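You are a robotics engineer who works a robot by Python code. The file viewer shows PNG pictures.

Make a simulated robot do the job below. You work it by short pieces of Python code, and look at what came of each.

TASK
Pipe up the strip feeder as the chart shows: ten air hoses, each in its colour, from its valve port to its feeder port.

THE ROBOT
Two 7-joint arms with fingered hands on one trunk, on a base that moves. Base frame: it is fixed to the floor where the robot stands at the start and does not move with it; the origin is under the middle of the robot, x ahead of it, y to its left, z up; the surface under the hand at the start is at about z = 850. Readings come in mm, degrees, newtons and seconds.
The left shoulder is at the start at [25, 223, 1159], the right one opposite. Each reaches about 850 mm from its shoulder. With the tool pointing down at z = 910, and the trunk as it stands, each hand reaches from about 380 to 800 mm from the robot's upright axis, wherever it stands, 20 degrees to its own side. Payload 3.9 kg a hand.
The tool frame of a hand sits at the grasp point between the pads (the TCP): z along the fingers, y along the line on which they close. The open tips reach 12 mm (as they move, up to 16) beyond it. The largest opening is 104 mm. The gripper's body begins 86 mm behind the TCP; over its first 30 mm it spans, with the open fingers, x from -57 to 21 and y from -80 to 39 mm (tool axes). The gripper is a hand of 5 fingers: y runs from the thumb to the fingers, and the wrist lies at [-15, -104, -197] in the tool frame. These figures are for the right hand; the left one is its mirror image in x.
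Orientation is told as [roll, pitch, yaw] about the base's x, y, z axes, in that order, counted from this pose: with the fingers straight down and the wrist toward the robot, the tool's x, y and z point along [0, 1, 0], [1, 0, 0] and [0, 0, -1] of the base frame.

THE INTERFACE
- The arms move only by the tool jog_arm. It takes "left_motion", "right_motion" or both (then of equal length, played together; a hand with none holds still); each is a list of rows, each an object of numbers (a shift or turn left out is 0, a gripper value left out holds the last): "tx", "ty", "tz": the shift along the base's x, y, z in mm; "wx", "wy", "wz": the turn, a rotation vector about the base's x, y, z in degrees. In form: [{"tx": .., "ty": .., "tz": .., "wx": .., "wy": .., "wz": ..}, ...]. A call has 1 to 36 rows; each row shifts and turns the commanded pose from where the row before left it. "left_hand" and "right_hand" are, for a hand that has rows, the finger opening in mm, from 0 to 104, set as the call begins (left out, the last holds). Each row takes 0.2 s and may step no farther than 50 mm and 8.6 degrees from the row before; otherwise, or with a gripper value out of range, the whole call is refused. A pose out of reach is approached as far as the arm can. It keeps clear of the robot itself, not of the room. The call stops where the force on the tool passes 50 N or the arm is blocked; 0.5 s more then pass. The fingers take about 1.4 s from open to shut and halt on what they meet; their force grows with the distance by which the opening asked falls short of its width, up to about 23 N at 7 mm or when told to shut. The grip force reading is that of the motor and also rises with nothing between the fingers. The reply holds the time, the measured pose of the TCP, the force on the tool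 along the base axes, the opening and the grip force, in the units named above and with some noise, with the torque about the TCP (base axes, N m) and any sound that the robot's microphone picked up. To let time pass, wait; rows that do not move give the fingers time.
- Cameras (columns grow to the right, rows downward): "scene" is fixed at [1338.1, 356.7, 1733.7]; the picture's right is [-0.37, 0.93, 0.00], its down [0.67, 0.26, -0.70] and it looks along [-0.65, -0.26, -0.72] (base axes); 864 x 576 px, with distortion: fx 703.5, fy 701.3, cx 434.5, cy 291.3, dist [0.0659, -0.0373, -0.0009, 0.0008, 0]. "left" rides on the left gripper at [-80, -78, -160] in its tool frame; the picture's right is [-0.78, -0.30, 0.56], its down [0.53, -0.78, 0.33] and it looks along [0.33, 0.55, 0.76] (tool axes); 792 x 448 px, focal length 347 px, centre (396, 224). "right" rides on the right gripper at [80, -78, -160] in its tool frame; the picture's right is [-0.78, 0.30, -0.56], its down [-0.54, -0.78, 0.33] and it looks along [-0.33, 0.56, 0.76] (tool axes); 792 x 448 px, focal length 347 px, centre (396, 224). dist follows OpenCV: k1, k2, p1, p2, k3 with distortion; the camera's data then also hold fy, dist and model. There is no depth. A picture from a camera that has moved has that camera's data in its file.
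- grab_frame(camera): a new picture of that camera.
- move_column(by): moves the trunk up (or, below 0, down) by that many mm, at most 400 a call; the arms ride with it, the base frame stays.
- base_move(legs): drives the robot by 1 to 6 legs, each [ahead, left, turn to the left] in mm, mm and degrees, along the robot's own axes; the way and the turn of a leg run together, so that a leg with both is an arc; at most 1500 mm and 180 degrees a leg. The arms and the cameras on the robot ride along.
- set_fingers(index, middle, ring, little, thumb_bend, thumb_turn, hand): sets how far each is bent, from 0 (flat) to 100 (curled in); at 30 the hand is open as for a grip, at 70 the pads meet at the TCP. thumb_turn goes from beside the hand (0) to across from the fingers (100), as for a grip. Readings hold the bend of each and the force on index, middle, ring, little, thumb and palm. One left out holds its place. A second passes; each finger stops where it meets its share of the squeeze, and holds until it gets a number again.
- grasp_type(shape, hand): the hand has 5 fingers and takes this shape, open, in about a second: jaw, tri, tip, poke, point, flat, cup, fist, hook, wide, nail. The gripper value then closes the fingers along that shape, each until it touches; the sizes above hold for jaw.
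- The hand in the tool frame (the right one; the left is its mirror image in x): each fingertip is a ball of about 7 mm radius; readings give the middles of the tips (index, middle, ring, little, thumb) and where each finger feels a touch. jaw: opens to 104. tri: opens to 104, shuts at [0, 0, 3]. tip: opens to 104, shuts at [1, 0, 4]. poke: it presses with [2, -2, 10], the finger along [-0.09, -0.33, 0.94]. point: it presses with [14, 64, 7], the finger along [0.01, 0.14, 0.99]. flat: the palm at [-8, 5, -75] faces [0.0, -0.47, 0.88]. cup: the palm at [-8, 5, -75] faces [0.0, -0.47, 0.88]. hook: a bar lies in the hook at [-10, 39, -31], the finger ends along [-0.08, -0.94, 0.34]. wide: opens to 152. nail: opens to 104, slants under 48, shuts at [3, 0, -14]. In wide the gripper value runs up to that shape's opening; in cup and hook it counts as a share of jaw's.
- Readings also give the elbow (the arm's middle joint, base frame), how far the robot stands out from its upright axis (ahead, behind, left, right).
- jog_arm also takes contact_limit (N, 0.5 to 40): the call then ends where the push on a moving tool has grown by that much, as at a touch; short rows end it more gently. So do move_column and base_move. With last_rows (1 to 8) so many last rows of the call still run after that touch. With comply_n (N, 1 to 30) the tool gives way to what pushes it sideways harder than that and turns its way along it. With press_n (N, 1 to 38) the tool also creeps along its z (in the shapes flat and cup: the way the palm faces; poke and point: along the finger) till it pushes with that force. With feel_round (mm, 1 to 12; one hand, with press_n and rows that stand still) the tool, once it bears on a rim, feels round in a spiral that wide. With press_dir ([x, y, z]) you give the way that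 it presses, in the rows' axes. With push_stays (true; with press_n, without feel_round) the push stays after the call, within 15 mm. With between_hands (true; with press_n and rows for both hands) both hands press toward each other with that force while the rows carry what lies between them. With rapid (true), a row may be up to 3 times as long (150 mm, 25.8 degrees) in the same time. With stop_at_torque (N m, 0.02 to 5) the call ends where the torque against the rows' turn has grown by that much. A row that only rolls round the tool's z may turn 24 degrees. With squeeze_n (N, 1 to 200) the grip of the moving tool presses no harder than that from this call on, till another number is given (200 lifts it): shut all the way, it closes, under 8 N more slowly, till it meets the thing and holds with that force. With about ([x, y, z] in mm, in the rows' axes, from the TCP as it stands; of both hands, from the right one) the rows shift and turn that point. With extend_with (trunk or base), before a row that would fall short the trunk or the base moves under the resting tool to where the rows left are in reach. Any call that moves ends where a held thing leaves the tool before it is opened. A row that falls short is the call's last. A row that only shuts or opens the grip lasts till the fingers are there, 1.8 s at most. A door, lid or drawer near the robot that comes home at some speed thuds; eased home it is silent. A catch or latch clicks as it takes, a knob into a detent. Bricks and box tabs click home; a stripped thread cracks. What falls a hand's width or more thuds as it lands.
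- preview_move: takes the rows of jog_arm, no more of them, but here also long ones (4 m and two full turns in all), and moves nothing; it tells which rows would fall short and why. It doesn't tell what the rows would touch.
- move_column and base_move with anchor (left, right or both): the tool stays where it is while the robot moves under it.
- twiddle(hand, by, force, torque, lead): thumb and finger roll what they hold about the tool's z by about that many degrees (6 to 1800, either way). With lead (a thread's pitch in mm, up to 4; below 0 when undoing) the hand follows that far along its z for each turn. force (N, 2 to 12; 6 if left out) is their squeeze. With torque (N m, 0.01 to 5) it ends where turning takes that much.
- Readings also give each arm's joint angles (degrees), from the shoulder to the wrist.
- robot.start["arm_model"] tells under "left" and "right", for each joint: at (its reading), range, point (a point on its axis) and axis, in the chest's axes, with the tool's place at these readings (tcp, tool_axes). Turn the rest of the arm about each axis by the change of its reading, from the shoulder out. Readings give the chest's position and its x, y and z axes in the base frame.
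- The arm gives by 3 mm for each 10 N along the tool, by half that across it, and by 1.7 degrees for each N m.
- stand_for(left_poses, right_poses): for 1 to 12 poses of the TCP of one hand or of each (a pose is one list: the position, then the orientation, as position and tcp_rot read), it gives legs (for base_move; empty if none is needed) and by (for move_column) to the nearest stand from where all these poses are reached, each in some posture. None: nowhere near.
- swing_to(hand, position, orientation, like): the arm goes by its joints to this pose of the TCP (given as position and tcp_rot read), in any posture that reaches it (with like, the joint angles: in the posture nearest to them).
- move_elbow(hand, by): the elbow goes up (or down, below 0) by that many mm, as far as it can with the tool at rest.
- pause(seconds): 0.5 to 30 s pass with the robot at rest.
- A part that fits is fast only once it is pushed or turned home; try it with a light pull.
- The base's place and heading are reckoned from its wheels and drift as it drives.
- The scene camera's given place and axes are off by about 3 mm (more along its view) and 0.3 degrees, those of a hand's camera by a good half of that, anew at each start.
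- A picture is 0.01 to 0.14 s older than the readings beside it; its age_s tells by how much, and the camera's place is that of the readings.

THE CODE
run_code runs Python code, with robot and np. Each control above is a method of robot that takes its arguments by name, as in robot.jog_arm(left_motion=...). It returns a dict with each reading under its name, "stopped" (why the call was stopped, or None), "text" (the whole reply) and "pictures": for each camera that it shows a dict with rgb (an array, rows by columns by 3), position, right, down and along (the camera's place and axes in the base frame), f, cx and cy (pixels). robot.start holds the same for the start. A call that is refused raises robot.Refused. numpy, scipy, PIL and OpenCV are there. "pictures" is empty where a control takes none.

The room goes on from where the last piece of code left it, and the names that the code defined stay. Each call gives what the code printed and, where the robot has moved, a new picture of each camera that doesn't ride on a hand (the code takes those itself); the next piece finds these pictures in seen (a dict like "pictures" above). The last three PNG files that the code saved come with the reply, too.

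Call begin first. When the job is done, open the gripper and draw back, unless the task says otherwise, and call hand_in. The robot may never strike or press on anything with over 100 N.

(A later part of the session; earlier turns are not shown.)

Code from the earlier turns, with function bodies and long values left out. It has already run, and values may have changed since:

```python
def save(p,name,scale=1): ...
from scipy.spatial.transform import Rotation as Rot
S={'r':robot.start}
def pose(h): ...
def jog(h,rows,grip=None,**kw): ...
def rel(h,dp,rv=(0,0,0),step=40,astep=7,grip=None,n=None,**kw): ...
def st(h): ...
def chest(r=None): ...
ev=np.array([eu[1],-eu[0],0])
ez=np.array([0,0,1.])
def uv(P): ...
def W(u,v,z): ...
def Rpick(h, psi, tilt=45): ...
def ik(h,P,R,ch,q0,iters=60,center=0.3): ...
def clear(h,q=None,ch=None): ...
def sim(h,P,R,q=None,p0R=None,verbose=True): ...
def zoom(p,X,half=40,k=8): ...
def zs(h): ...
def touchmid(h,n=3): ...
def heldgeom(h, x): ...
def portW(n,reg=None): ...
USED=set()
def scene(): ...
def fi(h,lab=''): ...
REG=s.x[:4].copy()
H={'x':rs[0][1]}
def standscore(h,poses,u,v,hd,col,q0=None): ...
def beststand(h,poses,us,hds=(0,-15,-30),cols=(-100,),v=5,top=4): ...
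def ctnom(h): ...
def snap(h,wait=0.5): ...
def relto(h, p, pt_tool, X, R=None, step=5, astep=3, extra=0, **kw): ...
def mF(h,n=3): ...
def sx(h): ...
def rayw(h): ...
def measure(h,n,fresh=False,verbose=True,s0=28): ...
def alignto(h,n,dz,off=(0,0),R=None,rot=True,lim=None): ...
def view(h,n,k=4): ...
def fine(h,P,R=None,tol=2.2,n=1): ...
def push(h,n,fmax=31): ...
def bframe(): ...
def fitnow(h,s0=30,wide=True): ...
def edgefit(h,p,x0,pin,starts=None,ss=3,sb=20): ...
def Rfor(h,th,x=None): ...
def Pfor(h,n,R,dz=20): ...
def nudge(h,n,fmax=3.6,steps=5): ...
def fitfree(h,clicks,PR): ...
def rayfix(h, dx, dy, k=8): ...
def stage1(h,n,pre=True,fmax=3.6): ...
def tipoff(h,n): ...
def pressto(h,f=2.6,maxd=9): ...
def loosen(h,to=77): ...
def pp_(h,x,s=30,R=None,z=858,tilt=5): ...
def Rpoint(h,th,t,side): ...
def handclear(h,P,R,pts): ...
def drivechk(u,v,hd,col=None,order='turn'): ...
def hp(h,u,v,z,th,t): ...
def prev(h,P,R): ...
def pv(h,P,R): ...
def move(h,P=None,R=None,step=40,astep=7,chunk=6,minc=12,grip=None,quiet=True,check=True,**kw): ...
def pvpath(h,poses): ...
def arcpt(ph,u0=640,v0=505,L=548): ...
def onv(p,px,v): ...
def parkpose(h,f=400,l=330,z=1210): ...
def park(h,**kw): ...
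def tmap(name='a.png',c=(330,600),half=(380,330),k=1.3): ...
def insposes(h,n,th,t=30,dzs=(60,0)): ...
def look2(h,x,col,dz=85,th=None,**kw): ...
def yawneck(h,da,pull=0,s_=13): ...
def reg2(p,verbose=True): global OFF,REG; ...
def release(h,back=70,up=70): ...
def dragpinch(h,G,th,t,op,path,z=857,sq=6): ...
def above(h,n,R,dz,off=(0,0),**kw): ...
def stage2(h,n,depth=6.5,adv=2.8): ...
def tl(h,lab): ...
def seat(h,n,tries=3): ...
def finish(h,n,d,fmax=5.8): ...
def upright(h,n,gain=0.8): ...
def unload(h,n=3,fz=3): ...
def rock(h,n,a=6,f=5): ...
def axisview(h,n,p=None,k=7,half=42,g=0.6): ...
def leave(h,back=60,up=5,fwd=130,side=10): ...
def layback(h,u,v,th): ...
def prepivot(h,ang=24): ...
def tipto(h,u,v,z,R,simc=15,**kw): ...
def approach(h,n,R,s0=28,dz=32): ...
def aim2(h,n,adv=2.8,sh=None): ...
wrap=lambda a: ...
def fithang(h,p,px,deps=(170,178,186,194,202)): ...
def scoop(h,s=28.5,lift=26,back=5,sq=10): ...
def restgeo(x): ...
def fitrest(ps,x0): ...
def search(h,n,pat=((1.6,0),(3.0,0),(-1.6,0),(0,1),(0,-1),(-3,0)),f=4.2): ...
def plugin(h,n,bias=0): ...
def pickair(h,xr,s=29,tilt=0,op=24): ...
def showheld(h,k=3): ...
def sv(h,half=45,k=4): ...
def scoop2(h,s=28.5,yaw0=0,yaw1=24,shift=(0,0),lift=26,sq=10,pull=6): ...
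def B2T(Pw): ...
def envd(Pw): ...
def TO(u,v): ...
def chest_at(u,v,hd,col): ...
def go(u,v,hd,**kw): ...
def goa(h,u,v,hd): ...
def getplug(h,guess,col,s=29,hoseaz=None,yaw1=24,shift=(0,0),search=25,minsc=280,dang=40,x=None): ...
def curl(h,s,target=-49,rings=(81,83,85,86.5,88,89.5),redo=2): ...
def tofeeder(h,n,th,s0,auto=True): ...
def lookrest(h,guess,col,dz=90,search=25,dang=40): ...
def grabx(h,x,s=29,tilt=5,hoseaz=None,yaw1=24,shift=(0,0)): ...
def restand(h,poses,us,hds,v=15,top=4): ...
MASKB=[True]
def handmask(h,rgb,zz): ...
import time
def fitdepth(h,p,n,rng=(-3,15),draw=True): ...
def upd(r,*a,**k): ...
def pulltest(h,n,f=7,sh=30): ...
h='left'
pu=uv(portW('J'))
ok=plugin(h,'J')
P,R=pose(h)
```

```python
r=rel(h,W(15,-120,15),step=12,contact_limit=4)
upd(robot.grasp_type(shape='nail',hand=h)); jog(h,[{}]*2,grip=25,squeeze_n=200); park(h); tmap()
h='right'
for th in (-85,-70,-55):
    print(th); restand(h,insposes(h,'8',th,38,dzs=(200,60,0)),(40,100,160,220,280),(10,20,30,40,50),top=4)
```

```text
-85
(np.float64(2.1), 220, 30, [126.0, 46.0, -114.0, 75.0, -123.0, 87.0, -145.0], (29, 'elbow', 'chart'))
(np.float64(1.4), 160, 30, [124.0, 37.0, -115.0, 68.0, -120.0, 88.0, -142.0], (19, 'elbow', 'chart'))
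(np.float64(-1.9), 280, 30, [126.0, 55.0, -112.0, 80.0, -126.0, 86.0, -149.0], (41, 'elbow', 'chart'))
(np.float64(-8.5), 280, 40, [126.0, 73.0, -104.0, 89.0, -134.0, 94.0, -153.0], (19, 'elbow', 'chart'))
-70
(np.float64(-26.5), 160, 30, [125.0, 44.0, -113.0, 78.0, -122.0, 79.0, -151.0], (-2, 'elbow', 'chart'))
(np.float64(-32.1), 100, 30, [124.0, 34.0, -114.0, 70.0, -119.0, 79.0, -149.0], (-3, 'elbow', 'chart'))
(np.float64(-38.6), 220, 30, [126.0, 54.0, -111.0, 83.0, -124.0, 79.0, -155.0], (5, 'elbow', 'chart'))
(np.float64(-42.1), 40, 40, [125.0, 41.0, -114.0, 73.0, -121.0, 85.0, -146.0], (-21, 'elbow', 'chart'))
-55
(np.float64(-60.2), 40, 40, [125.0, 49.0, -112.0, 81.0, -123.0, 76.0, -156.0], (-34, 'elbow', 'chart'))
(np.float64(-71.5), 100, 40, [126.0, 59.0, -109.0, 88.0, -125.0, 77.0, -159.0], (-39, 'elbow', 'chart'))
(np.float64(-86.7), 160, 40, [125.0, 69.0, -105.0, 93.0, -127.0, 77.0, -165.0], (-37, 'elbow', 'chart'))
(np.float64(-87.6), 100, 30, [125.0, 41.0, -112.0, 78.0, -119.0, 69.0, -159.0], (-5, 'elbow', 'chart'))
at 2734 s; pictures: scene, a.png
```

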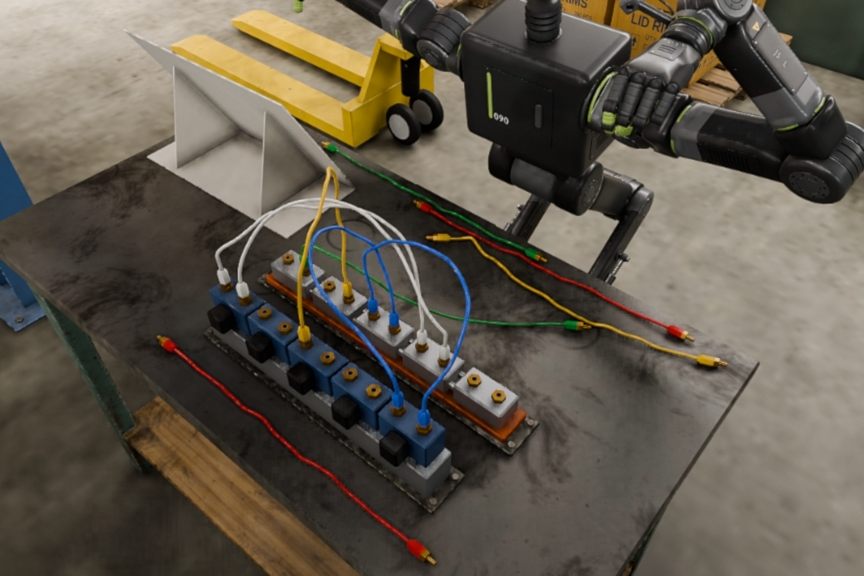

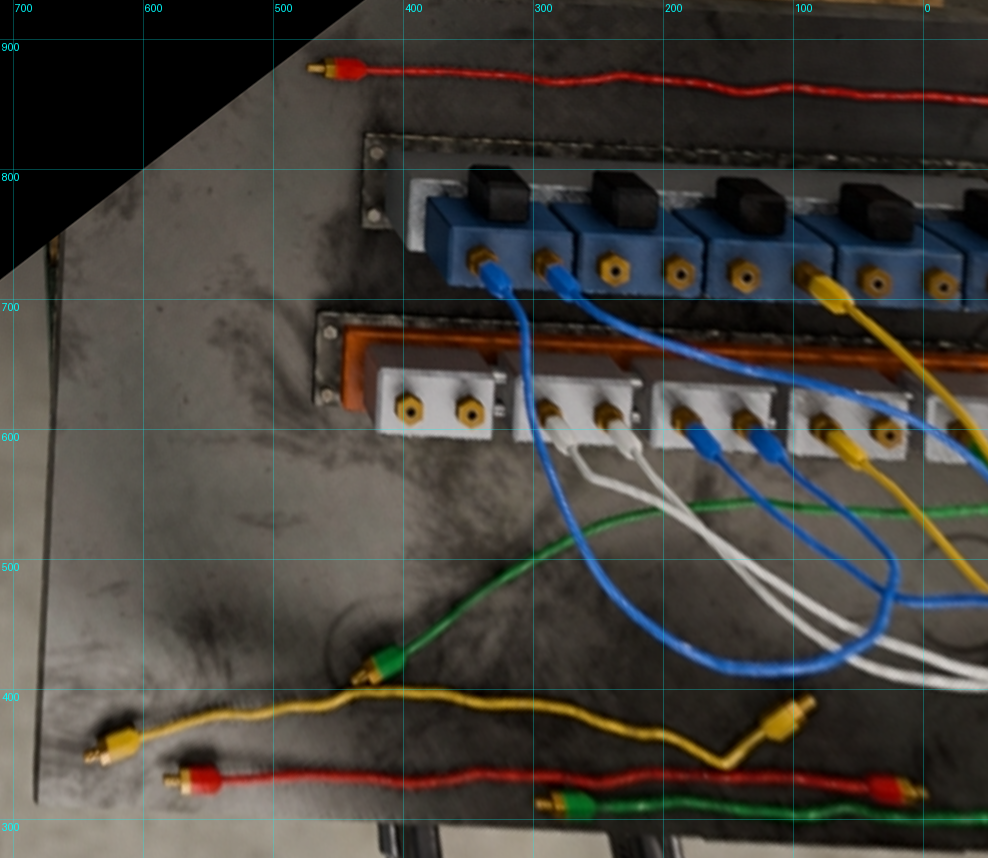

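```python
def scan(h,n,ths,us,hds,cols,t=38,v=15,dzs=(200,60,0),top=2,q0=None):
    for th in ths:
        poses=insposes(h,n,th,t,dzs=dzs); out=[]
        for col in cols:
            for u in us:
                for hd in hds:
                    s,qs=standscore(h,poses,u,v,hd,col,q0); out.append((round(float(s),1),u,hd,col,qs[-1].tolist(),clear(h,qs[-1],chest_at(u,v,hd,col))))
        out.sort(key=lambda o:-o[0]); print('theta',th)
        for o in out[:top]: print('  ',o)
print([j['range'] for j in robot.start['arm_model']['right']['joints']] if 'joints' in robot.start['arm_model']['right'] else robot.start['arm_model']['right'])
t0=time.time()
scan('right','8',(-85,-100,-120),(120,200,280,360),(0,15,30,45),(-100,0,80),top=3,q0=[126,46,-114,75,-123,87,-145]); print(time.time()-t0)
```

```text
{'at': [113.17, 39.99, -84.31, 114.95, -103.7, 90.71, -105.69], 'range': [[-66.0, 170.0], [-23.0, 147.0], [-147.0, 147.0], [2.0, 144.0], [-164.0, 164.0], [-115.0, 115.0], [-172.0, 172.0]], 'point': [[38.8, -154.3, 0.5], [38.8, -223.9, 0.4], [108.0, -287.0, 30.1], [280.5, -419.2, 106.1], [317.3, -331.3, 132.3], [358.5, -133.5, 170.3], [393.8, -133.4, 128.1]], 'axis': [[0.0, -1.0, -0.0007], [0.3943, 0.0007, -0.919], [0.7041, -0.6428, 0.3017], [-0.4509, -0.0766, 0.8893], [0.2004, 0.9622, 0.1845], [-0.7383, 0.2721, -0.6172], [0.6415, 0.0006, -0.7671]], 'slides': [False, False, False, False, False, False, False], 'tcp': [472.8, -118.3, -21.4], 'tool_axes': [[0.0009, 1.0, 0.0015], [0.9987, -0.001, 0.0507], [0.0507, 0.0015, -0.9987]]}
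theta -85
   (19.7, 120, 45, 0, [107.0, 53.0, -115.0, 74.0, -129.0, 87.0, -132.0], (39, 'elbow', 'chart'))
   (19.7, 120, 45, 80, [107.0, 53.0, -115.0, 74.0, -129.0, 87.0, -132.0], (39, 'elbow', 'chart'))
   (14.0, 200, 30, 0, [105.0, 39.0, -115.0, 65.0, -126.0, 78.0, -137.0], (62, 'elbow', 'chart'))
theta -100
   (17.5, 280, 30, 0, [105.0, 44.0, -115.0, 62.0, -126.0, 84.0, -134.0], (71, 'palm', 'valves'))
   (17.5, 280, 30, 80, [105.0, 44.0, -115.0, 62.0, -126.0, 84.0, -134.0], (71, 'palm', 'valves'))
   (13.9, 120, 45, 0, [106.0, 45.0, -116.0, 61.0, -123.0, 94.0, -126.0], (69, 'elbow', 'chart'))
theta -120
   (7.9, 360, 45, 0, [106.0, 72.0, -110.0, 67.0, -133.0, 98.0, -129.0], (67, 'cam', 'valves'))
   (7.9, 360, 45, 80, [106.0, 72.0, -110.0, 67.0, -133.0, 98.0, -129.0], (67, 'cam', 'valves'))
   (6.8, 200, 45, 0, [105.0, 49.0, -117.0, 53.0, -120.0, 101.0, -121.0], (69, 'cam', 'valves'))
9.413452625274658
at 2734 s; pictures: none, as the robot has not moved
```

```python
h='right'
poses=[hp(h,414,424,950,-55,5),hp(h,414,424,858,-55,5),hp(h,414,424,895,-79,0)]
b=beststand(h,poses,(240,280,340,400,460),(0,15,30,45),cols=(-100,0),v=15,top=14)
scan('right','8',(-88,-95),(200,240,280,320),(25,30,35,40),(0,),top=4,q0=[126,46,-114,75,-123,87,-145])
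```

```text
(np.float64(26.8), 340, 0, -100, array([ 120.,    4., -102.,  114., -113.,   77.,  -78.]))
(np.float64(26.5), 280, 15, -100, array([ 122.,    8., -105.,  115., -110.,   82.,  -69.]))
(np.float64(26.2), 280, 15, 0, array([ 100.,    7., -112.,  107., -127.,   79.,  -69.]))
(np.float64(26.2), 340, 0, 0, array([  98.,    3., -109.,  107., -130.,   74.,  -78.]))
(np.float64(25.8), 240, 30, 0, array([ 101.,   16., -114.,  111., -125.,   83.,  -61.]))
(np.float64(24.7), 240, 15, -100, array([ 122.,    2., -104.,  107., -109.,   81.,  -71.]))
(np.float64(23.6), 240, 15, 0, array([  99.,    1., -111.,   99., -125.,   78.,  -71.]))
(np.float64(23.1), 400, 0, 0, array([  96.,   14., -109.,  116., -134.,   75.,  -81.]))
(np.float64(21.7), 240, 30, -100, array([ 124.,   17., -108.,  119., -108.,   86.,  -62.]))
(np.float64(21.6), 340, 15, 0, array([  99.,   17., -112.,  118., -131.,   80.,  -69.]))
(np.float64(20.6), 280, 30, 0, array([ 101.,   22., -114.,  119., -128.,   85.,  -60.]))
(np.float64(19.6), 400, 0, -100, array([ 119.,   15., -102.,  123., -115.,   78.,  -80.]))
(np.float64(19.1), 460, 0, 0, array([  92.,   27., -106.,  123., -138.,   76.,  -87.]))
(np.float64(16.7), 280, 0, -100, array([ 120.,   -6., -101.,  103., -111.,   77.,  -79.]))
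theta -88
   (18.6, 200, 40, 0, [107.0, 56.0, -114.0, 76.0, -130.0, 86.0, -134.0], (47, 'elbow', 'chart'))
   (17.4, 200, 35, 0, [106.0, 47.0, -115.0, 70.0, -128.0, 83.0, -134.0], (57, 'elbow', 'chart'))
   (16.2, 240, 40, 0, [107.0, 62.0, -112.0, 79.0, -133.0, 85.0, -136.0], (48, 'elbow', 'chart'))
   (16.0, 240, 35, 0, [107.0, 53.0, -114.0, 74.0, -130.0, 82.0, -136.0], (60, 'elbow', 'chart'))
theta -95
   (19.9, 200, 35, 0, [106.0, 43.0, -116.0, 64.0, -125.0, 86.0, -132.0], (73, 'palm', 'valves'))
   (19.1, 240, 35, 0, [106.0, 49.0, -115.0, 69.0, -128.0, 86.0, -133.0], (68, 'palm', 'valves'))
   (18.0, 200, 40, 0, [107.0, 52.0, -115.0, 71.0, -128.0, 89.0, -130.0], (65, 'elbow', 'chart'))
   (17.9, 240, 40, 0, [107.0, 59.0, -113.0, 75.0, -131.0, 88.0, -132.0], (61, 'elbow', 'chart'))
at 2734 s; pictures: none, as the robot has not moved
```

```python
r=upd(robot.move_column(by=100)); print(r['stopped'],chest()[0]); st('left'); st('right')
go(240,15,32); print(clear('right'),clear('left'))
x,xr=lookrest(h,(436,407,125),'green'); save(S['lastp'],'b.png')
```

```text
None [  20.7  104.2 1157.2]
left t 2735.9 pos [524.1, 263.8, 1309.1] rot [0.2, -29.8, -20.9] F [0.6, 0.6, -0.1] T [-0.01, 0.0, 0.01] w 25.6 gf 0.1 ff [0.0, 0.1, 0.0, 0.1, 0.1, 0.0] q [102.5, 68.5, -35.6, 119.7, 73.7, -97.9, 40.7]
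right t 2735.9 pos [291.1, -351.8, 1311.1] rot [0.1, -30.0, -21.0] F [-0.3, 0.3, -0.5] T [0.03, 0.03, -0.01] w 103.5 gf 0.1 ff [0.0, 0.0, 0.1, 0.0, 0.0, 0.1] q [111.3, 72.5, -46.6, 119.7, -103.4, 93.2, -138.3]
drive clearance (87, 'right', 'elbow', 'chart') (87, 'right', 'elbow', 'chart')
base u,v [240.3  12.8] head 10.6
(89, 'elbow', 'chart') (394, 'palm', 'press')
[(215, [439.0, 408.0, 115.0, 10.0, 14.0]), (215, [439.0, 408.0, 115.0, 11.0, 14.0]), (215, [439.0, 408.0, 115.0, 11.0, 14.0])]
flat [439.8 406.7 117.9] 732 rest [439.4 407.7 115.4  10.5  14. ]
at 2746 s; pictures: scene, a.png, b.png
```

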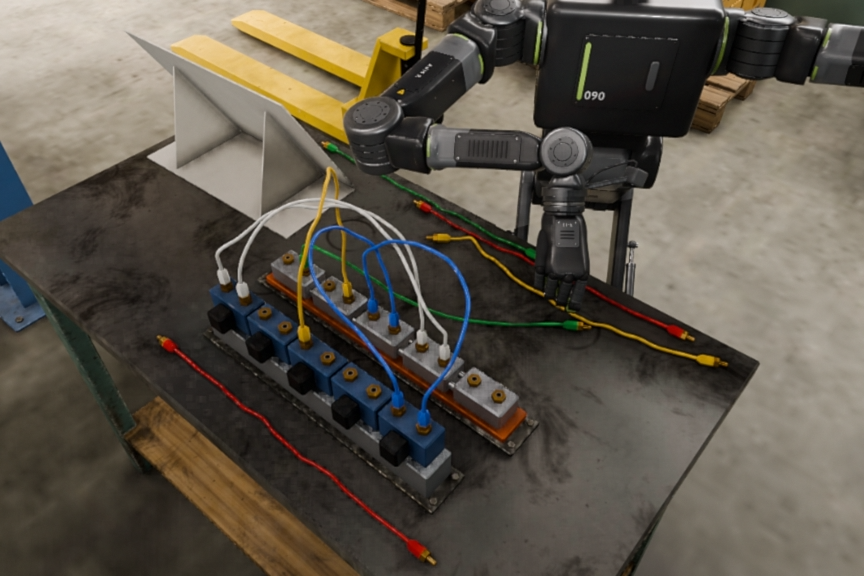

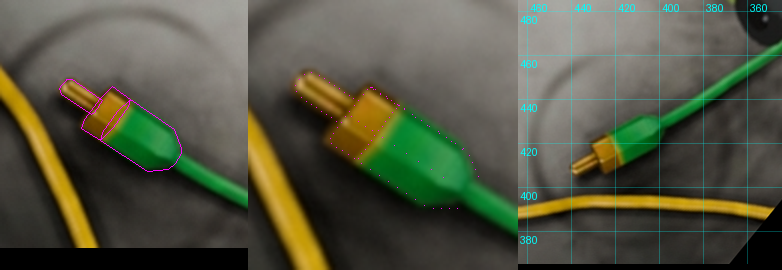

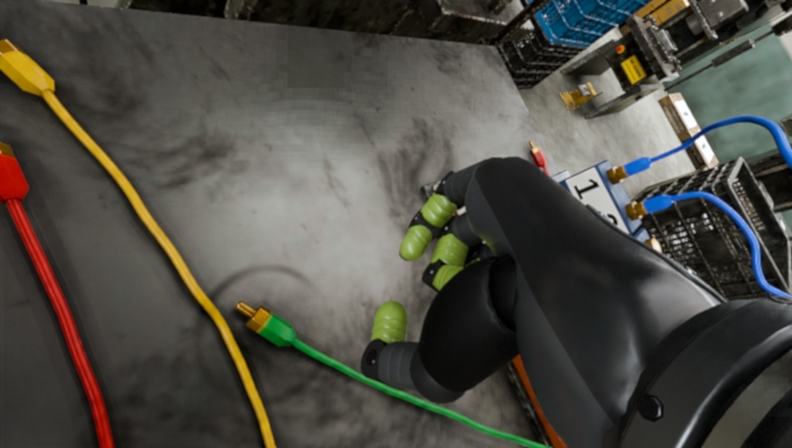

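```python
ok=grabx(h,xr[:3],tilt=2,hoseaz=-58,shift=(-25,18)); print(ok,H['x']); fi(h)
```

```text
idx [  3.8   9.3 -13. ] mid [ -7.5  -1.6 -58.1] thumb [  3.1 -14.4 -12.7] touch [[1.9, 4.8, -9.2], None, None, None, [3.8, -9.0, -8.4]] ff [21.3, 0.0, 0.0, 0.1, 20.9, 0.0] w 5.0 F [0.3, -1.0, -0.5] pos [410.3 422.3 853.9]
 ring 81 [77.0, 80.0] ff 10.2 12.3 x [5.0, -5.0, -8.0, 29.0, -69.0, 10.0, 4.0] 171
 redo [-26.7, 6.0, -2.5]
 ring 81 [78.0, 81.0] ff 12.9 14.1 x [5.0, -5.0, -8.0, 29.0, -63.0, 10.0, 9.0] 178
 ring 83 [80.0, 83.0] ff 8.2 9.7 x [2.0, -6.0, -8.0, 30.0, -44.0, 16.0, 9.0] 191
True [  2.4  -5.8  -8.1  29.6 -43.7  16.5   8.9]
 [76.0, 100.0, 80.0, 83.0, 50.0, 100.0] idx [  5.6   5.3 -15.2] mid [ -7.4  -2.2 -58.9] th [  3.5 -15.8 -12.6] ff [8.1, 0.1, 0.0, 0.1, 9.7, 0.0] [[3.7, 1.8, -9.6], None, None, None, [1.5, -12.5, -7.1]] None
at 2781 s; pictures: scene, a.png
```

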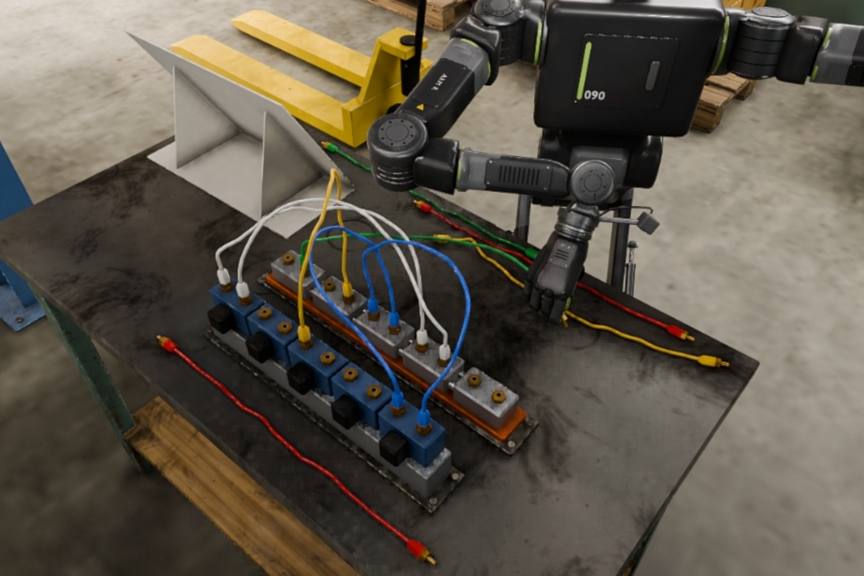

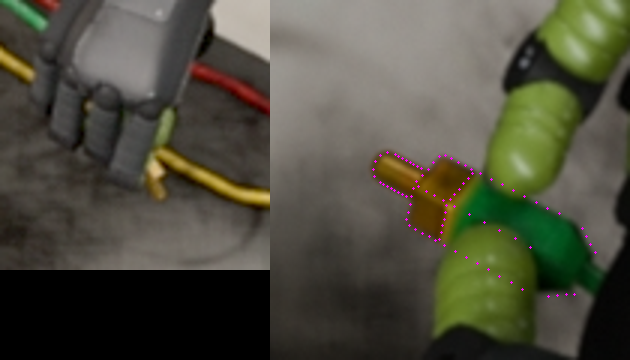

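```python
jog(h,[{}]*2,squeeze_n=13)
R=Rfor(h,-92); pu=uv(portW('8')); print(pu)
P,Rc=pose(h); Rm=Rot.from_rotvec(Rot.from_matrix(R@Rc.T).as_rotvec()*0.5).as_matrix()@Rc
tipto(h,320,440,950,Rm,step=15,astep=5); fi(h)
for w_ in ((220,460,1080),(130,500,1190),(pu[0],640,1190),(pu[0],pu[1]+55,1150),(pu[0],pu[1]+55,1010),(pu[0],pu[1],990)):
    print(w_,end=' '); sim(h,W(*w_)-R@heldgeom(h,H['x'])[0],R)
```

```text
[ 77.1 770.1 969.6]
 [76.0, 100.0, 81.0, 83.0, 50.0, 100.0] idx [  5.6   5.3 -15.2] mid [ -7.4  -2.2 -58.9] th [  3.5 -15.8 -12.6] ff [7.8, 0.0, 0.0, 0.1, 9.5, 0.0] [[3.3, 0.4, -10.6], None, None, None, [2.6, -10.7, -7.2]] None
(220, 460, 1080) sim err 0 marg 5 (197, 'elbow', 'chart') [ 136.   28. -122.  106.  -79.  110. -108.]
(130, 500, 1190) sim err 2 marg 0 (184, 'elbow', 'chart') [ 153.   38. -129.  101.  -83.  115. -132.]
(np.float64(77.06777853638324), 640, 1190) sim err 0 marg 6 (161, 'elbow', 'chart') [ 138.   42. -124.   74. -103.  109. -156.]
(np.float64(77.06777853638324), np.float64(825.1098607789112), 1150) sim err 91 marg 0 (150, 'elbow', 'chart') [ 114.   24. -118.   19. -108.   88. -166.]
(np.float64(77.06777853638324), np.float64(825.1098607789112), 1010) sim err 53 marg 0 (104, 'palm', 'valves') [  98.   18. -114.    2. -108.   77. -172.]
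(np.float64(77.06777853638324), np.float64(770.1098607789112), 990) sim err 0 marg 12 (91, 'palm', 'valves') [ 105.   35. -116.   44. -113.   86. -160.]
at 2785 s; pictures: scene
```

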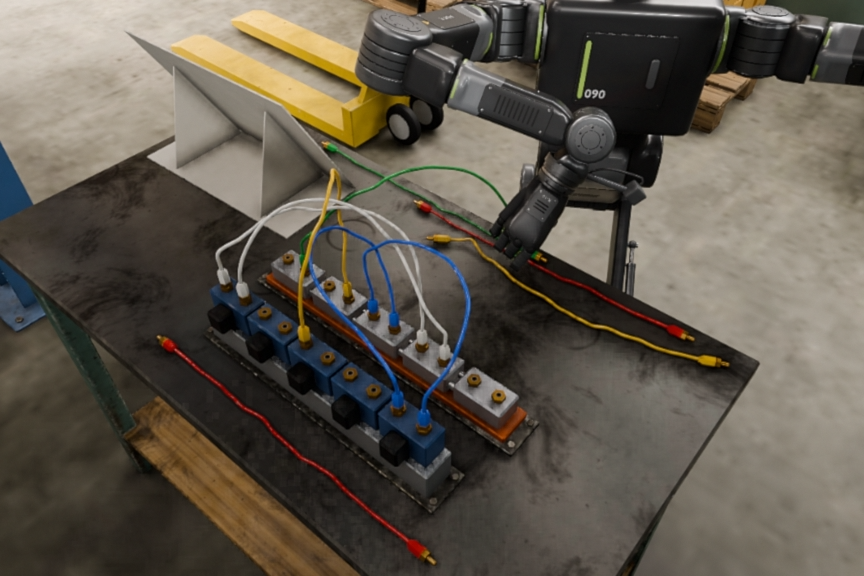

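```python
def scanheld(h,ths,wps,us,hds,cols=(0,),v=20,top=3,x=None):
    x=H['x'] if x is None else x; q0=S['r'][h+'_joint angles']
    for th in ths:
        R=Rfor(h,th,x); poses=[(W(*w)-R@heldgeom(h,x)[0],R) for w in wps]; out=[]
        for col in cols:
            for u in us:
                for hd in hds:
                    s,qs=standscore(h,poses,u,v,hd,col,q0); out.append((round(float(s),1),u,hd,col,qs[-1].tolist(),clear(h,qs[-1],chest_at(u,v,hd,col))))
        out.sort(key=lambda o:-o[0]); print('theta',th)
        for o in out[:top]: print('  ',o)
wps=[(pu[0],700,1180),(pu[0],pu[1]+40,1130),(pu[0],pu[1]+45,1000),(pu[0],pu[1],975)]
scanheld(h,(-75,-85,-95),wps,(80,140,200,260),(30,40,50,60))
```

```text
theta -75
   (-15.3, 80, 60, 0, [110.0, 70.0, -112.0, 76.0, -126.0, 95.0, -154.0], (28, 'elbow', 'chart'))
   (-34.9, 140, 50, 0, [111.0, 61.0, -114.0, 74.0, -123.0, 89.0, -156.0], (50, 'elbow', 'chart'))
   (-45.7, 200, 50, 0, [110.0, 71.0, -110.0, 80.0, -127.0, 90.0, -160.0], (42, 'elbow', 'chart'))
theta -85
   (-17.1, 200, 50, 0, [110.0, 67.0, -113.0, 73.0, -125.0, 94.0, -154.0], (60, 'elbow', 'chart'))
   (-19.5, 140, 50, 0, [109.0, 57.0, -115.0, 66.0, -120.0, 93.0, -151.0], (64, 'elbow', 'chart'))
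   (-23.6, 80, 60, 0, [110.0, 65.0, -114.0, 69.0, -122.0, 98.0, -148.0], (49, 'elbow', 'chart'))
theta -95
   (-19.1, 200, 50, 0, [110.0, 63.0, -114.0, 66.0, -121.0, 97.0, -148.0], (80, 'palm', 'valves'))
   (-37.1, 80, 60, 0, [109.0, 61.0, -115.0, 60.0, -118.0, 101.0, -144.0], (67, 'elbow', 'chart'))
   (-53.3, 260, 50, 0, [110.0, 72.0, -111.0, 71.0, -126.0, 97.0, -152.0], (77, 'palm', 'valves'))
at 2785 s; pictures: none, as the robot has not moved
```

```python
def remeasure(h,s=29):
    pin=touchmid(h,3)[0]; p=snap(h); rs=edgefit(h,p,[0,0,0,s],pin); H['x']=rs[0][1]; H['pin']=pin; H['p']=p; print('held',H['x'],round(-rs[0][0])); return showheld(h)
remeasure(h).save('a.png')
def detail(h,th,wps,u,hd,col=0,v=20):
    R=Rfor(h,th); ch=chest_at(u,v,hd,col); q=np.array(S['r'][h+'_joint angles'])
    for w in wps:
        q,err,marg,pts=ik(h,W(*w)-R@heldgeom(h,H['x'])[0],R,ch,q,iters=35); print('  ',np.round(w),'err %.0f'%err,np.round(q),clear(h,q,ch))
detail(h,-90,wps,200,50); detail(h,-90,wps,160,55)
```

```text
held [  2.2  -6.   -8.5  29.5 -36.1  17.3  10.2] 188
   [  77.  700. 1180.] err 5 [ 144.   62. -122.   74. -113.  115. -158.] (121, 'upper', 'chart')
   [  77.  810. 1130.] err 4 [ 124.   50. -117.   37. -114.   96. -172.] (159, 'upper', 'chart')
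   [  77.  815. 1000.] err 0 [ 110.   59. -112.   50. -116.   89. -160.] (105, 'elbow', 'chart')
   [ 77. 770. 975.] err 0 [ 110.   67. -109.   69. -120.   94. -150.] (60, 'elbow', 'chart')
   [  77.  700. 1180.] err 18 [ 148.   63. -126.   74. -113.  115. -155.] (115, 'upper', 'chart')
   [  77.  810. 1130.] err 0 [ 126.   54. -117.   40. -116.   99. -170.] (144, 'upper', 'chart')
   [  77.  815. 1000.] err 0 [ 111.   62. -111.   52. -118.   91. -158.] (91, 'elbow', 'chart')
   [ 77. 770. 975.] err 0 [ 110.   70. -108.   70. -121.   97. -148.] (49, 'elbow', 'chart')
at 2787 s; pictures: scene, a.png
```

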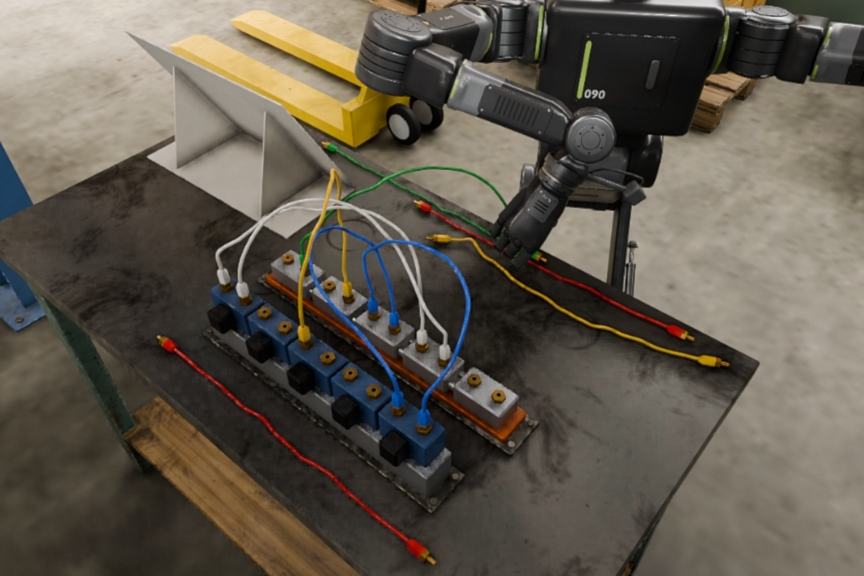

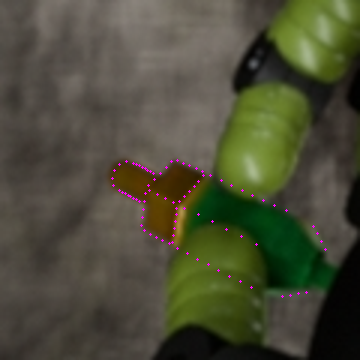

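```python
print(drivechk(*TO(200,20),46+REG[3],order='move'))
goa(h,200,20,46); st(h); fi(h); print(clear(h),clear('left'))
Rh=Rpick(h,-88,33); R=Rfor(h,-88)
def simpath(h,wps):
    q=np.array(S['r'][h+'_joint angles']); pr=pose(h)
    for (u_,v_,z_,R_) in wps:
        P_=W(u_,v_,z_)-R_@heldgeom(h,H['x'])[0]; print(np.round([u_,v_,z_]),end=' '); q,_,_=sim(h,P_,R_,q=q,p0R=pr); pr=(P_,R_)
path=[(230,470,1060,Rh),(130,540,1170,Rh),(pu[0]-10,660,1185,Rh),(pu[0]-5,pu[1]+45,1140,Rh),(pu[0],pu[1]+50,1060,Rh),(pu[0],pu[1]+45,1000,R),(pu[0],pu[1],990,R)]
simpath(h,path)
```

```text
(100, 'right', 'tcp', 'table')
base u,v [198.5  12.5] head 24.8
right t 2790.8 pos [515.4, 149.9, 970.4] rot [-21.3, 9.1, -13.3] F [0.2, 0.1, -0.4] T [-0.02, 0.0, 0.03] w 6.3 gf 8.1 ff [7.8, 0.0, 0.0, 0.0, 9.2, 0.0] q [114.1, 37.8, -111.3, 119.1, -97.7, 103.7, -73.3]
 [76.0, 100.0, 81.0, 83.0, 50.0, 100.0] idx [  5.6   5.3 -15.2] mid [ -7.4  -2.2 -58.9] th [  3.5 -15.8 -12.6] ff [7.8, 0.0, 0.0, 0.0, 9.2, 0.0] [[3.3, 0.7, -10.0], None, None, None, [1.9, -10.7, -7.0]] None
(187, 'upper', 'chart') (493, 'upper', 'table')
[ 230  470 1060] sim err 0 marg 2 (188, 'upper', 'chart') [ 139.   40. -123.  124.  -88.  113.  -82.]
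[ 130  540 1170] sim err 9 marg 0 (166, 'upper', 'chart') [ 165.   56. -136.  117.  -95.  115. -115.]
[  67.  660. 1185.] sim err 11 marg 0 (95, 'elbow', 'chart') [ 152.   68. -122.   98. -119.  114. -143.]
[  72.  815. 1140.] sim err 0 marg 8 (91, 'elbow', 'chart') [ 128.   58. -115.   61. -123.   90. -155.]
[  77.  820. 1060.] sim err 0 marg 21 (79, 'elbow', 'chart') [ 119.   61. -114.   66. -126.   86. -147.]
[  77.  815. 1000.] sim err 0 marg 8 (93, 'elbow', 'chart') [ 108.   51. -112.   43. -113.   85. -164.]
[ 77. 770. 990.] sim err 0 marg 14 (74, 'elbow', 'chart') [ 112.   60. -113.   64. -116.   91. -154.]
at 2791 s; pictures: scene
```

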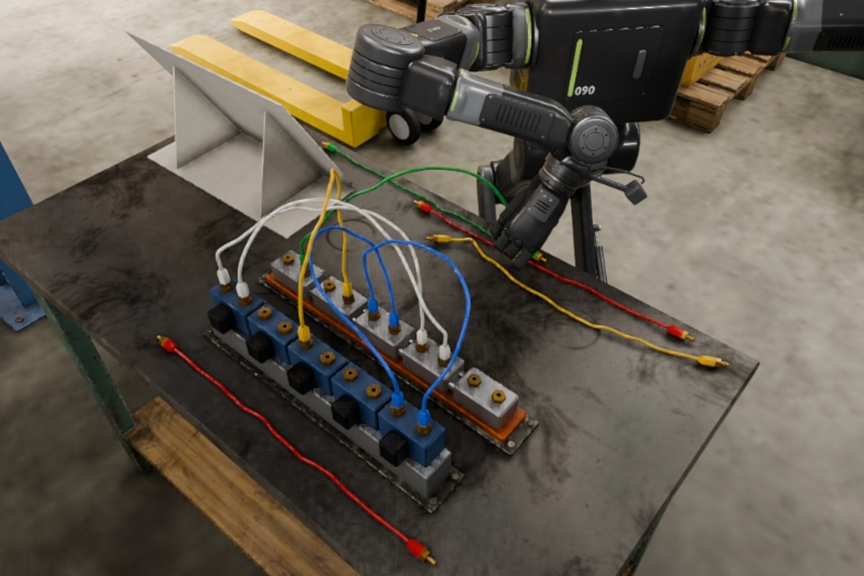

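```python
def fwd(R,a): return Rot.from_rotvec(np.cross(-ez,ev)*np.radians(a)).as_matrix()@R
path=[(230,470,1060,fwd(Rh,12)),(120,540,1170,fwd(Rh,20)),(pu[0]-15,660,1190,fwd(Rh,15)),(pu[0]-5,pu[1]+45,1140,Rh),(pu[0],pu[1]+50,1060,Rh),(pu[0],pu[1]+45,1000,R),(pu[0],pu[1],990,R)]
simpath(h,path)
for w_ in path[:2]: tipto(h,*w_,step=15,astep=4); fi(h)
save(snap(h),'a.png')
```

```text
[ 230  470 1060] sim err 0 marg 2 (202, 'upper', 'chart') [ 142.   33. -128.  129.  -90.  113.  -70.]
[ 120  540 1170] sim err 16 marg 0 (179, 'elbow', 'chart') [ 170.   54. -143.  133. -106.  115.  -99.]
[  62.  660. 1190.] sim err 21 marg 0 (70, 'elbow', 'chart') [ 153.   74. -122.  112. -132.  115. -136.]
[  72.  815. 1140.] sim err 0 marg 7 (70, 'elbow', 'chart') [ 128.   58. -114.   61. -124.   90. -156.]
[  77.  820. 1060.] sim err 0 marg 21 (79, 'elbow', 'chart') [ 119.   61. -113.   66. -126.   86. -148.]
[  77.  815. 1000.] sim err 0 marg 8 (93, 'elbow', 'chart') [ 108.   51. -112.   43. -113.   86. -164.]
[ 77. 770. 990.] sim err 0 marg 14 (74, 'elbow', 'chart') [ 112.   60. -112.   64. -116.   91. -154.]
 [76.0, 100.0, 81.0, 83.0, 50.0, 100.0] idx [  5.6   5.3 -15.2] mid [ -7.4  -2.2 -58.9] th [  3.5 -15.8 -12.6] ff [7.8, 0.0, 0.1, 0.1, 9.3, 0.0] [[2.5, 0.4, -10.4], None, None, None, [1.9, -11.8, -7.0]] None
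Traceback (most recent call last):
  File "code266", line 4, in <module>
    for w_ in path[:2]: tipto(h,*w_,step=15,astep=4); fi(h)
                        ~~~~~^^^^^^^^^^^^^^^^^^^^^^^
  File "code183", line 4, in tipto
    return move(h,P,R,**kw)
  File "code113", line 9, in move
    if not ok: raise RuntimeError('preview: '+t)
               ^^^^^^^^^^^^^^^^^^^^^^^^^^^^^^^^^
RuntimeError: preview: right hand would fall short: row 4 (row 4: joint 1, 6 at its end (1 is at the shoulder); short by 14.0 mm and 1.0 degrees; another posture of the arm reaches the last pose; with extend_with the robot looks for a place from which the rows are in reach)
at 2794 s; pictures: scene
```

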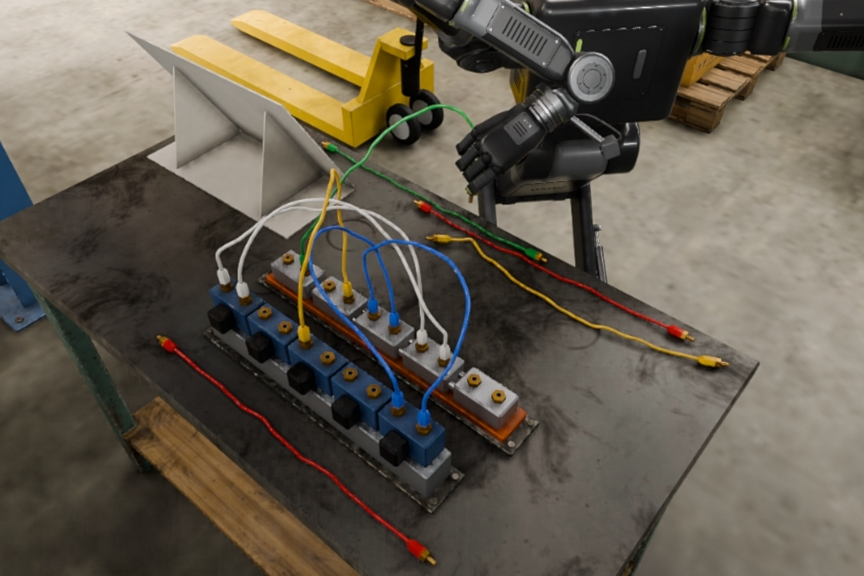

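```python
def bestori(h,w,ths=(-90,-75,-60),ts=(0,15,30),fs=(0,15,30),top=3,q0=None):
    ch=chest(); q0=np.array(S['r'][h+'_joint angles']) if q0 is None else q0; out=[]
    for th in ths:
        for t in ts:
            for f in fs:
                R_=fwd(Rpick(h,th,t),f); q,err,marg,pts=ik(h,W(*w)-R_@heldgeom(h,H['x'])[0],R_,ch,q0.copy(),iters=30)
                out.append((round(float(min(marg.min(),15)-2*err),1),th,t,f,np.round(q).tolist(),clear(h,q,ch)))
    out.sort(key=lambda o:-o[0]); print(w)
    for o in out[:top]: print('  ',o)
for w_ in ((120,540,1170),(62,660,1190)): bestori(h,w_,top=8)
```

```text
(120, 540, 1170)
   (14.4, -60, 0, 15, [117.0, 95.0, -64.0, 130.0, -100.0, 99.0, -142.0], (51, 'elbow', 'chart'))
   (10.2, -60, 0, 0, [121.0, 90.0, -70.0, 117.0, -91.0, 105.0, -143.0], (41, 'elbow', 'chart'))
   (7.3, -75, 0, 15, [119.0, 91.0, -67.0, 133.0, -107.0, 108.0, -125.0], (44, 'elbow', 'chart'))
   (4.6, -60, 15, 15, [126.0, 86.0, -75.0, 134.0, -110.0, 110.0, -141.0], (38, 'elbow', 'chart'))
   (2.8, -75, 0, 0, [125.0, 87.0, -73.0, 121.0, -97.0, 112.0, -127.0], (38, 'elbow', 'chart'))
   (2.5, -60, 0, 30, [111.0, 101.0, -61.0, 142.0, -112.0, 90.0, -140.0], (70, 'elbow', 'chart'))
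   (2.3, -60, 15, 0, [130.0, 83.0, -80.0, 121.0, -99.0, 113.0, -144.0], (37, 'elbow', 'chart'))
   (-18.5, -75, 0, 30, [113.0, 97.0, -63.0, 144.0, -119.0, 101.0, -122.0], (57, 'elbow', 'chart'))
(62, 660, 1190)
   (15.0, -90, 0, 30, [110.0, 99.0, -69.0, 125.0, -131.0, 90.0, -125.0], (63, 'elbow', 'chart'))
   (15.0, -75, 0, 15, [117.0, 93.0, -69.0, 109.0, -113.0, 94.0, -148.0], (47, 'elbow', 'chart'))
   (15.0, -75, 0, 30, [109.0, 102.0, -67.0, 122.0, -123.0, 80.0, -142.0], (73, 'elbow', 'chart'))
   (15.0, -75, 15, 30, [112.0, 95.0, -72.0, 126.0, -136.0, 95.0, -143.0], (49, 'elbow', 'chart'))
   (13.9, -60, 15, 30, [108.0, 99.0, -67.0, 125.0, -128.0, 83.0, -158.0], (64, 'elbow', 'chart'))
   (13.8, -60, 30, 30, [111.0, 94.0, -75.0, 130.0, -144.0, 93.0, -158.0], (47, 'elbow', 'chart'))
   (13.4, -90, 0, 15, [118.0, 91.0, -72.0, 112.0, -120.0, 102.0, -132.0], (42, 'elbow', 'chart'))
   (11.7, -75, 15, 15, [123.0, 87.0, -78.0, 113.0, -124.0, 103.0, -150.0], (37, 'elbow', 'chart'))
at 2794 s; pictures: none, as the robot has not moved
```

```python
r=upd(robot.move_column(by=110)); print(r['stopped'],chest()[0],r['text'][:300]); st(h); fi(h)
path=[(120,540,1170,fwd(Rh,12)),(pu[0]-15,660,1190,fwd(Rh,10)),(pu[0]-5,pu[1]+45,1140,Rh)]
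simpath(h,path)
```

```text
None [  43.7  173.  1269.2] clock: 2796.3
left_position: [297.0, 651.6, 1419.1]
left_tcp_rot: [0.0, -30.0, 25.1]
left_force: [0.8, -0.6, 0.0]
left_torque: [0.03, 0.01, 0.0]
left_gripper_width: 25.6
left_gripper_force: 0.1
left_shape: nail
left_bend: [71.0, 93.0, 95.0, 96.0, 50.0, 100.0]
left_finger forces: [0.0, 0.1, 0.1, 0.1,
right t 2796.3 pos [510.8, 65.3, 1190.0] rot [-33.4, -12.3, -16.0] F [0.6, 0.1, -0.4] T [0.01, 0.0, 0.01] w 6.3 gf 8.5 ff [7.8, 0.0, 0.1, 0.0, 9.2, 0.1] q [134.5, 34.1, -125.7, 127.1, -94.1, 115.1, -71.6]
 [76.0, 100.0, 81.0, 83.0, 50.0, 100.0] idx [  5.6   5.3 -15.2] mid [ -7.4  -2.2 -58.9] th [  3.5 -15.8 -12.6] ff [7.8, 0.0, 0.1, 0.0, 9.2, 0.1] [[2.3, 0.8, -10.6], None, None, None, [1.5, -10.9, -6.4]] None
[ 120  540 1170] sim err 5 marg 0 (213, 'upper', 'chart') [ 146.   61. -138.  134. -115.  115.  -93.]
[  62.  660. 1190.] sim err 0 marg 0 (144, 'elbow', 'chart') [ 133.   78. -120.  114. -135.  109. -127.]
[  72.  815. 1140.] sim err 0 marg 14 (146, 'upper', 'chart') [ 112.   61. -113.   65. -126.   83. -145.]
at 2796 s; pictures: scene
```

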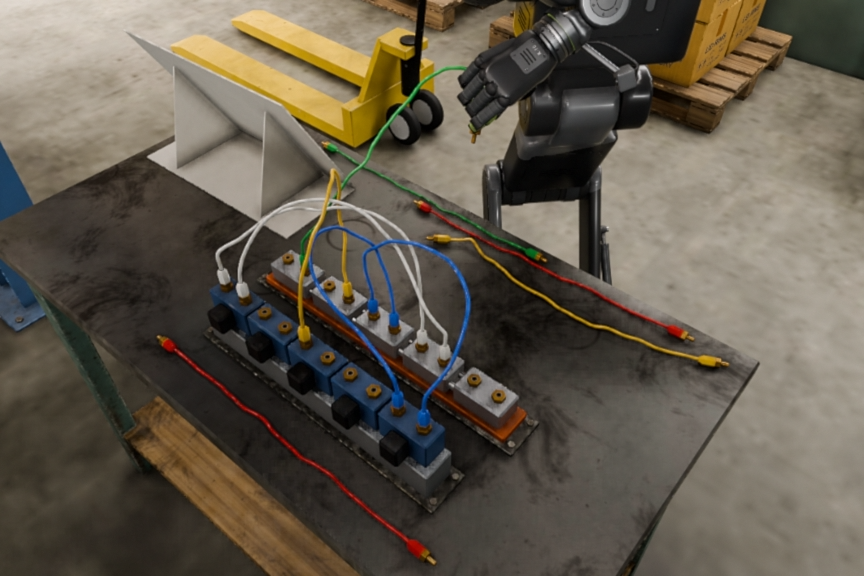

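```python
Rq=fwd(Rpick(h,-80,18),10)
path=[(120,550,1175,Rq),(pu[0]-15,660,1190,Rq),(pu[0]-5,pu[1]+45,1150,Rh)]
simpath(h,path)
for w_ in path[:2]: tipto(h,*w_,step=15,astep=4); fi(h)
sv(h,k=2).save('b.png'); save(snap(h),'a.png')
```

```text
[ 120  550 1175] sim err 0 marg 3 (133, 'elbow', 'chart') [ 139.   83. -119.  137. -123.  110. -112.]
[  62.  660. 1190.] sim err 0 marg 11 (100, 'elbow', 'chart') [ 122.   91. -101.  117. -130.   96. -136.]
[  72.  815. 1150.] sim err 0 marg 21 (119, 'elbow', 'chart') [ 109.   61. -107.   65. -129.   85. -147.]
 [76.0, 100.0, 81.0, 83.0, 50.0, 100.0] idx [  5.6   5.3 -15.2] mid [ -7.4  -2.2 -58.9] th [  3.5 -15.8 -12.6] ff [7.8, 0.0, 0.0, 0.1, 9.1, 0.1] [[1.7, 1.0, -9.4], None, None, None, [0.7, -11.3, -6.0]] None
 [76.0, 100.0, 81.0, 83.0, 50.0, 100.0] idx [  5.6   5.3 -15.2] mid [ -7.4  -2.2 -58.9] th [  3.5 -15.8 -12.6] ff [7.7, 0.0, 0.1, 0.0, 9.1, 0.0] [[2.1, -0.3, -10.4], None, None, None, [1.9, -11.3, -5.6]] None
at 2804 s; pictures: scene, b.png, a.png
```

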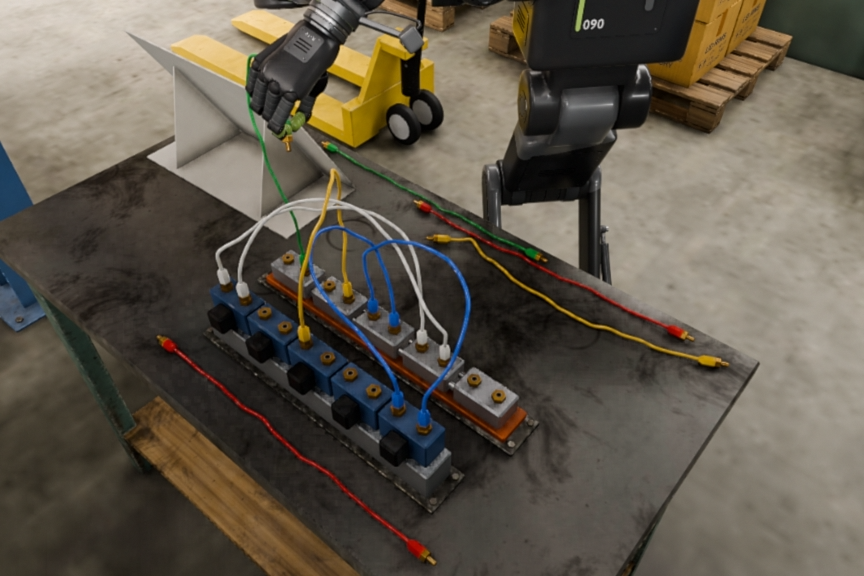

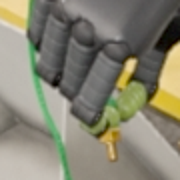

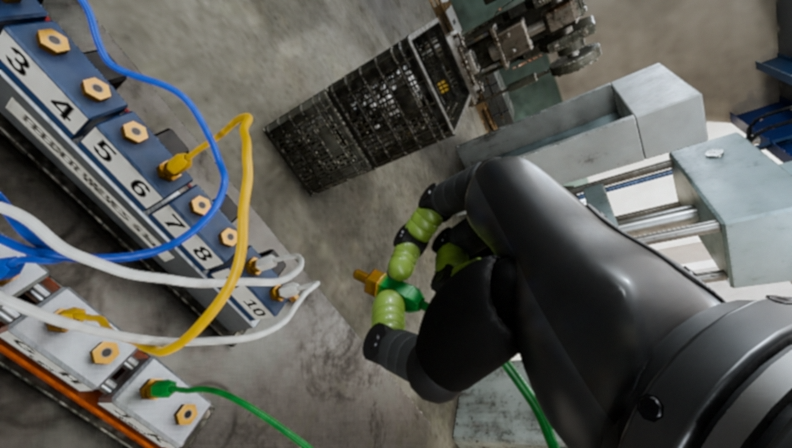

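```python
tipto(h,pu[0]-5,pu[1]+50,1150,Rh,step=15,astep=4); fi(h)
r=upd(robot.move_column(by=-100,contact_limit=4)); print(r['stopped'],chest()[0]); st(h); fi(h)
p=snap(h); reg2(p); save(p,'a.png')
```

```text
[76.0, 100.0, 81.0, 83.0, 50.0, 100.0] idx [  5.6   5.3 -15.2] mid [ -7.4  -2.2 -58.9] th [  3.5 -15.8 -12.6] ff [7.6, 0.1, 0.1, 0.0, 9.0, 0.1] [[2.1, 0.9, -10.3], None, None, None, [1.5, -10.7, -5.8]] None
None [  56.2  175.4 1168.8]
right t 2814.3 pos [796.0, -196.1, 1070.9] rot [-32.7, -0.1, -16.1] F [0.6, 0.3, -0.9] T [-0.05, 0.03, 0.0] w 6.3 gf 8.2 ff [7.6, 0.0, 0.1, 0.0, 9.0, 0.1] q [107.7, 64.3, -98.6, 68.6, -133.0, 87.9, -148.4]
 [76.0, 100.0, 81.0, 83.0, 50.0, 100.0] idx [  5.6   5.3 -15.2] mid [ -7.4  -2.2 -58.9] th [  3.5 -15.8 -12.6] ff [7.6, 0.0, 0.1, 0.0, 9.0, 0.1] [[2.0, 0.8, -9.7], None, None, None, [1.0, -11.8, -6.7]] None
reg2 failed
at 2815 s; pictures: scene, a.png
```

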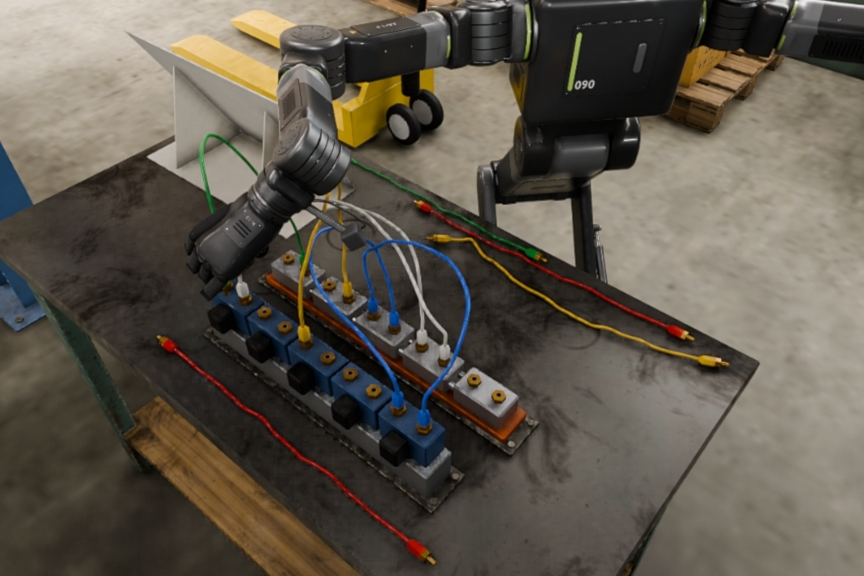

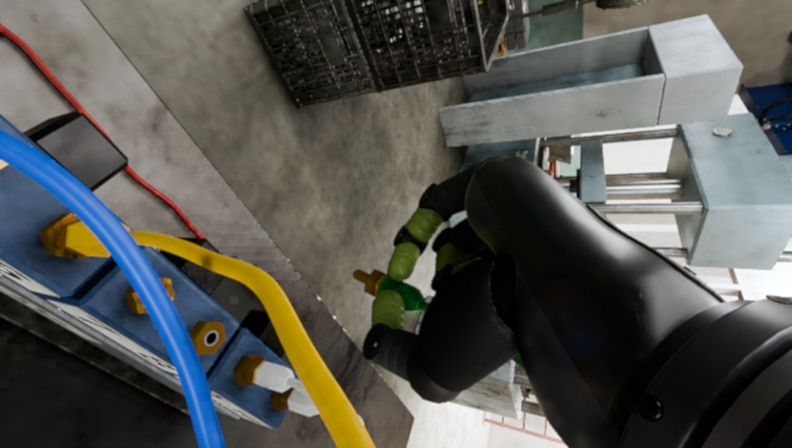

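```python
def caminfo(h,n,th,dz=5):
    R=Rfor(h,th); P=portW(n)+[0,0,dz]-R@heldgeom(h,H['x'])[0]
    cam=P+R@np.array([-80*sx(h),-78,-160]); thumb=P+R@np.array([0,-45,-40]); print(th,'cam',np.round(B2T(cam)),'thumb knuckle',np.round(B2T(thumb)),end=' '); sim(h,P,R)
for th in (-70,-80,-90,-100,-110,-120): caminfo(h,'8',th)
print('now cam',np.round(B2T(p['position'])))
# rough 3D of the yellow and blue arches: triangulate scene and hand picture
q=scene(); zoom(q,portW('6')+[0,0,60],110,4)[0].save('a.png')
```

```text
-70 cam [ 242.  680. 1101.] thumb knuckle [ 124.  748. 1043.] sim err 0 marg 8 (39, 'elbow', 'chart') [ 106.   67. -106.   75. -121.   83. -164.]
-80 cam [ 257.  703. 1101.] thumb knuckle [ 129.  749. 1043.] sim err 0 marg 15 (54, 'elbow', 'chart') [ 105.   63. -106.   69. -120.   88. -157.]
-90 cam [ 269.  728. 1101.] thumb knuckle [ 135.  752. 1043.] sim err 0 marg 21 (63, 'elbow', 'chart') [ 105.   59. -107.   63. -119.   92. -151.]
-100 cam [ 276.  755. 1101.] thumb knuckle [ 140.  755. 1043.] sim err 0 marg 20 (72, 'elbow', 'chart') [ 103.   55. -107.   55. -117.   95. -147.]
-110 cam [ 278.  782. 1101.] thumb knuckle [ 144.  759. 1043.] sim err 0 marg 17 (81, 'elbow', 'chart') [ 102.   51. -107.   45. -115.   98. -143.]
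-120 cam [ 276.  810. 1101.] thumb knuckle [ 148.  763. 1043.] sim err 0 marg 14 (80, 'elbow', 'chart') [ 100.   46. -108.   33. -112.  101. -140.]
now cam [ 256.  736. 1163.]
at 2815 s; pictures: a.png
```

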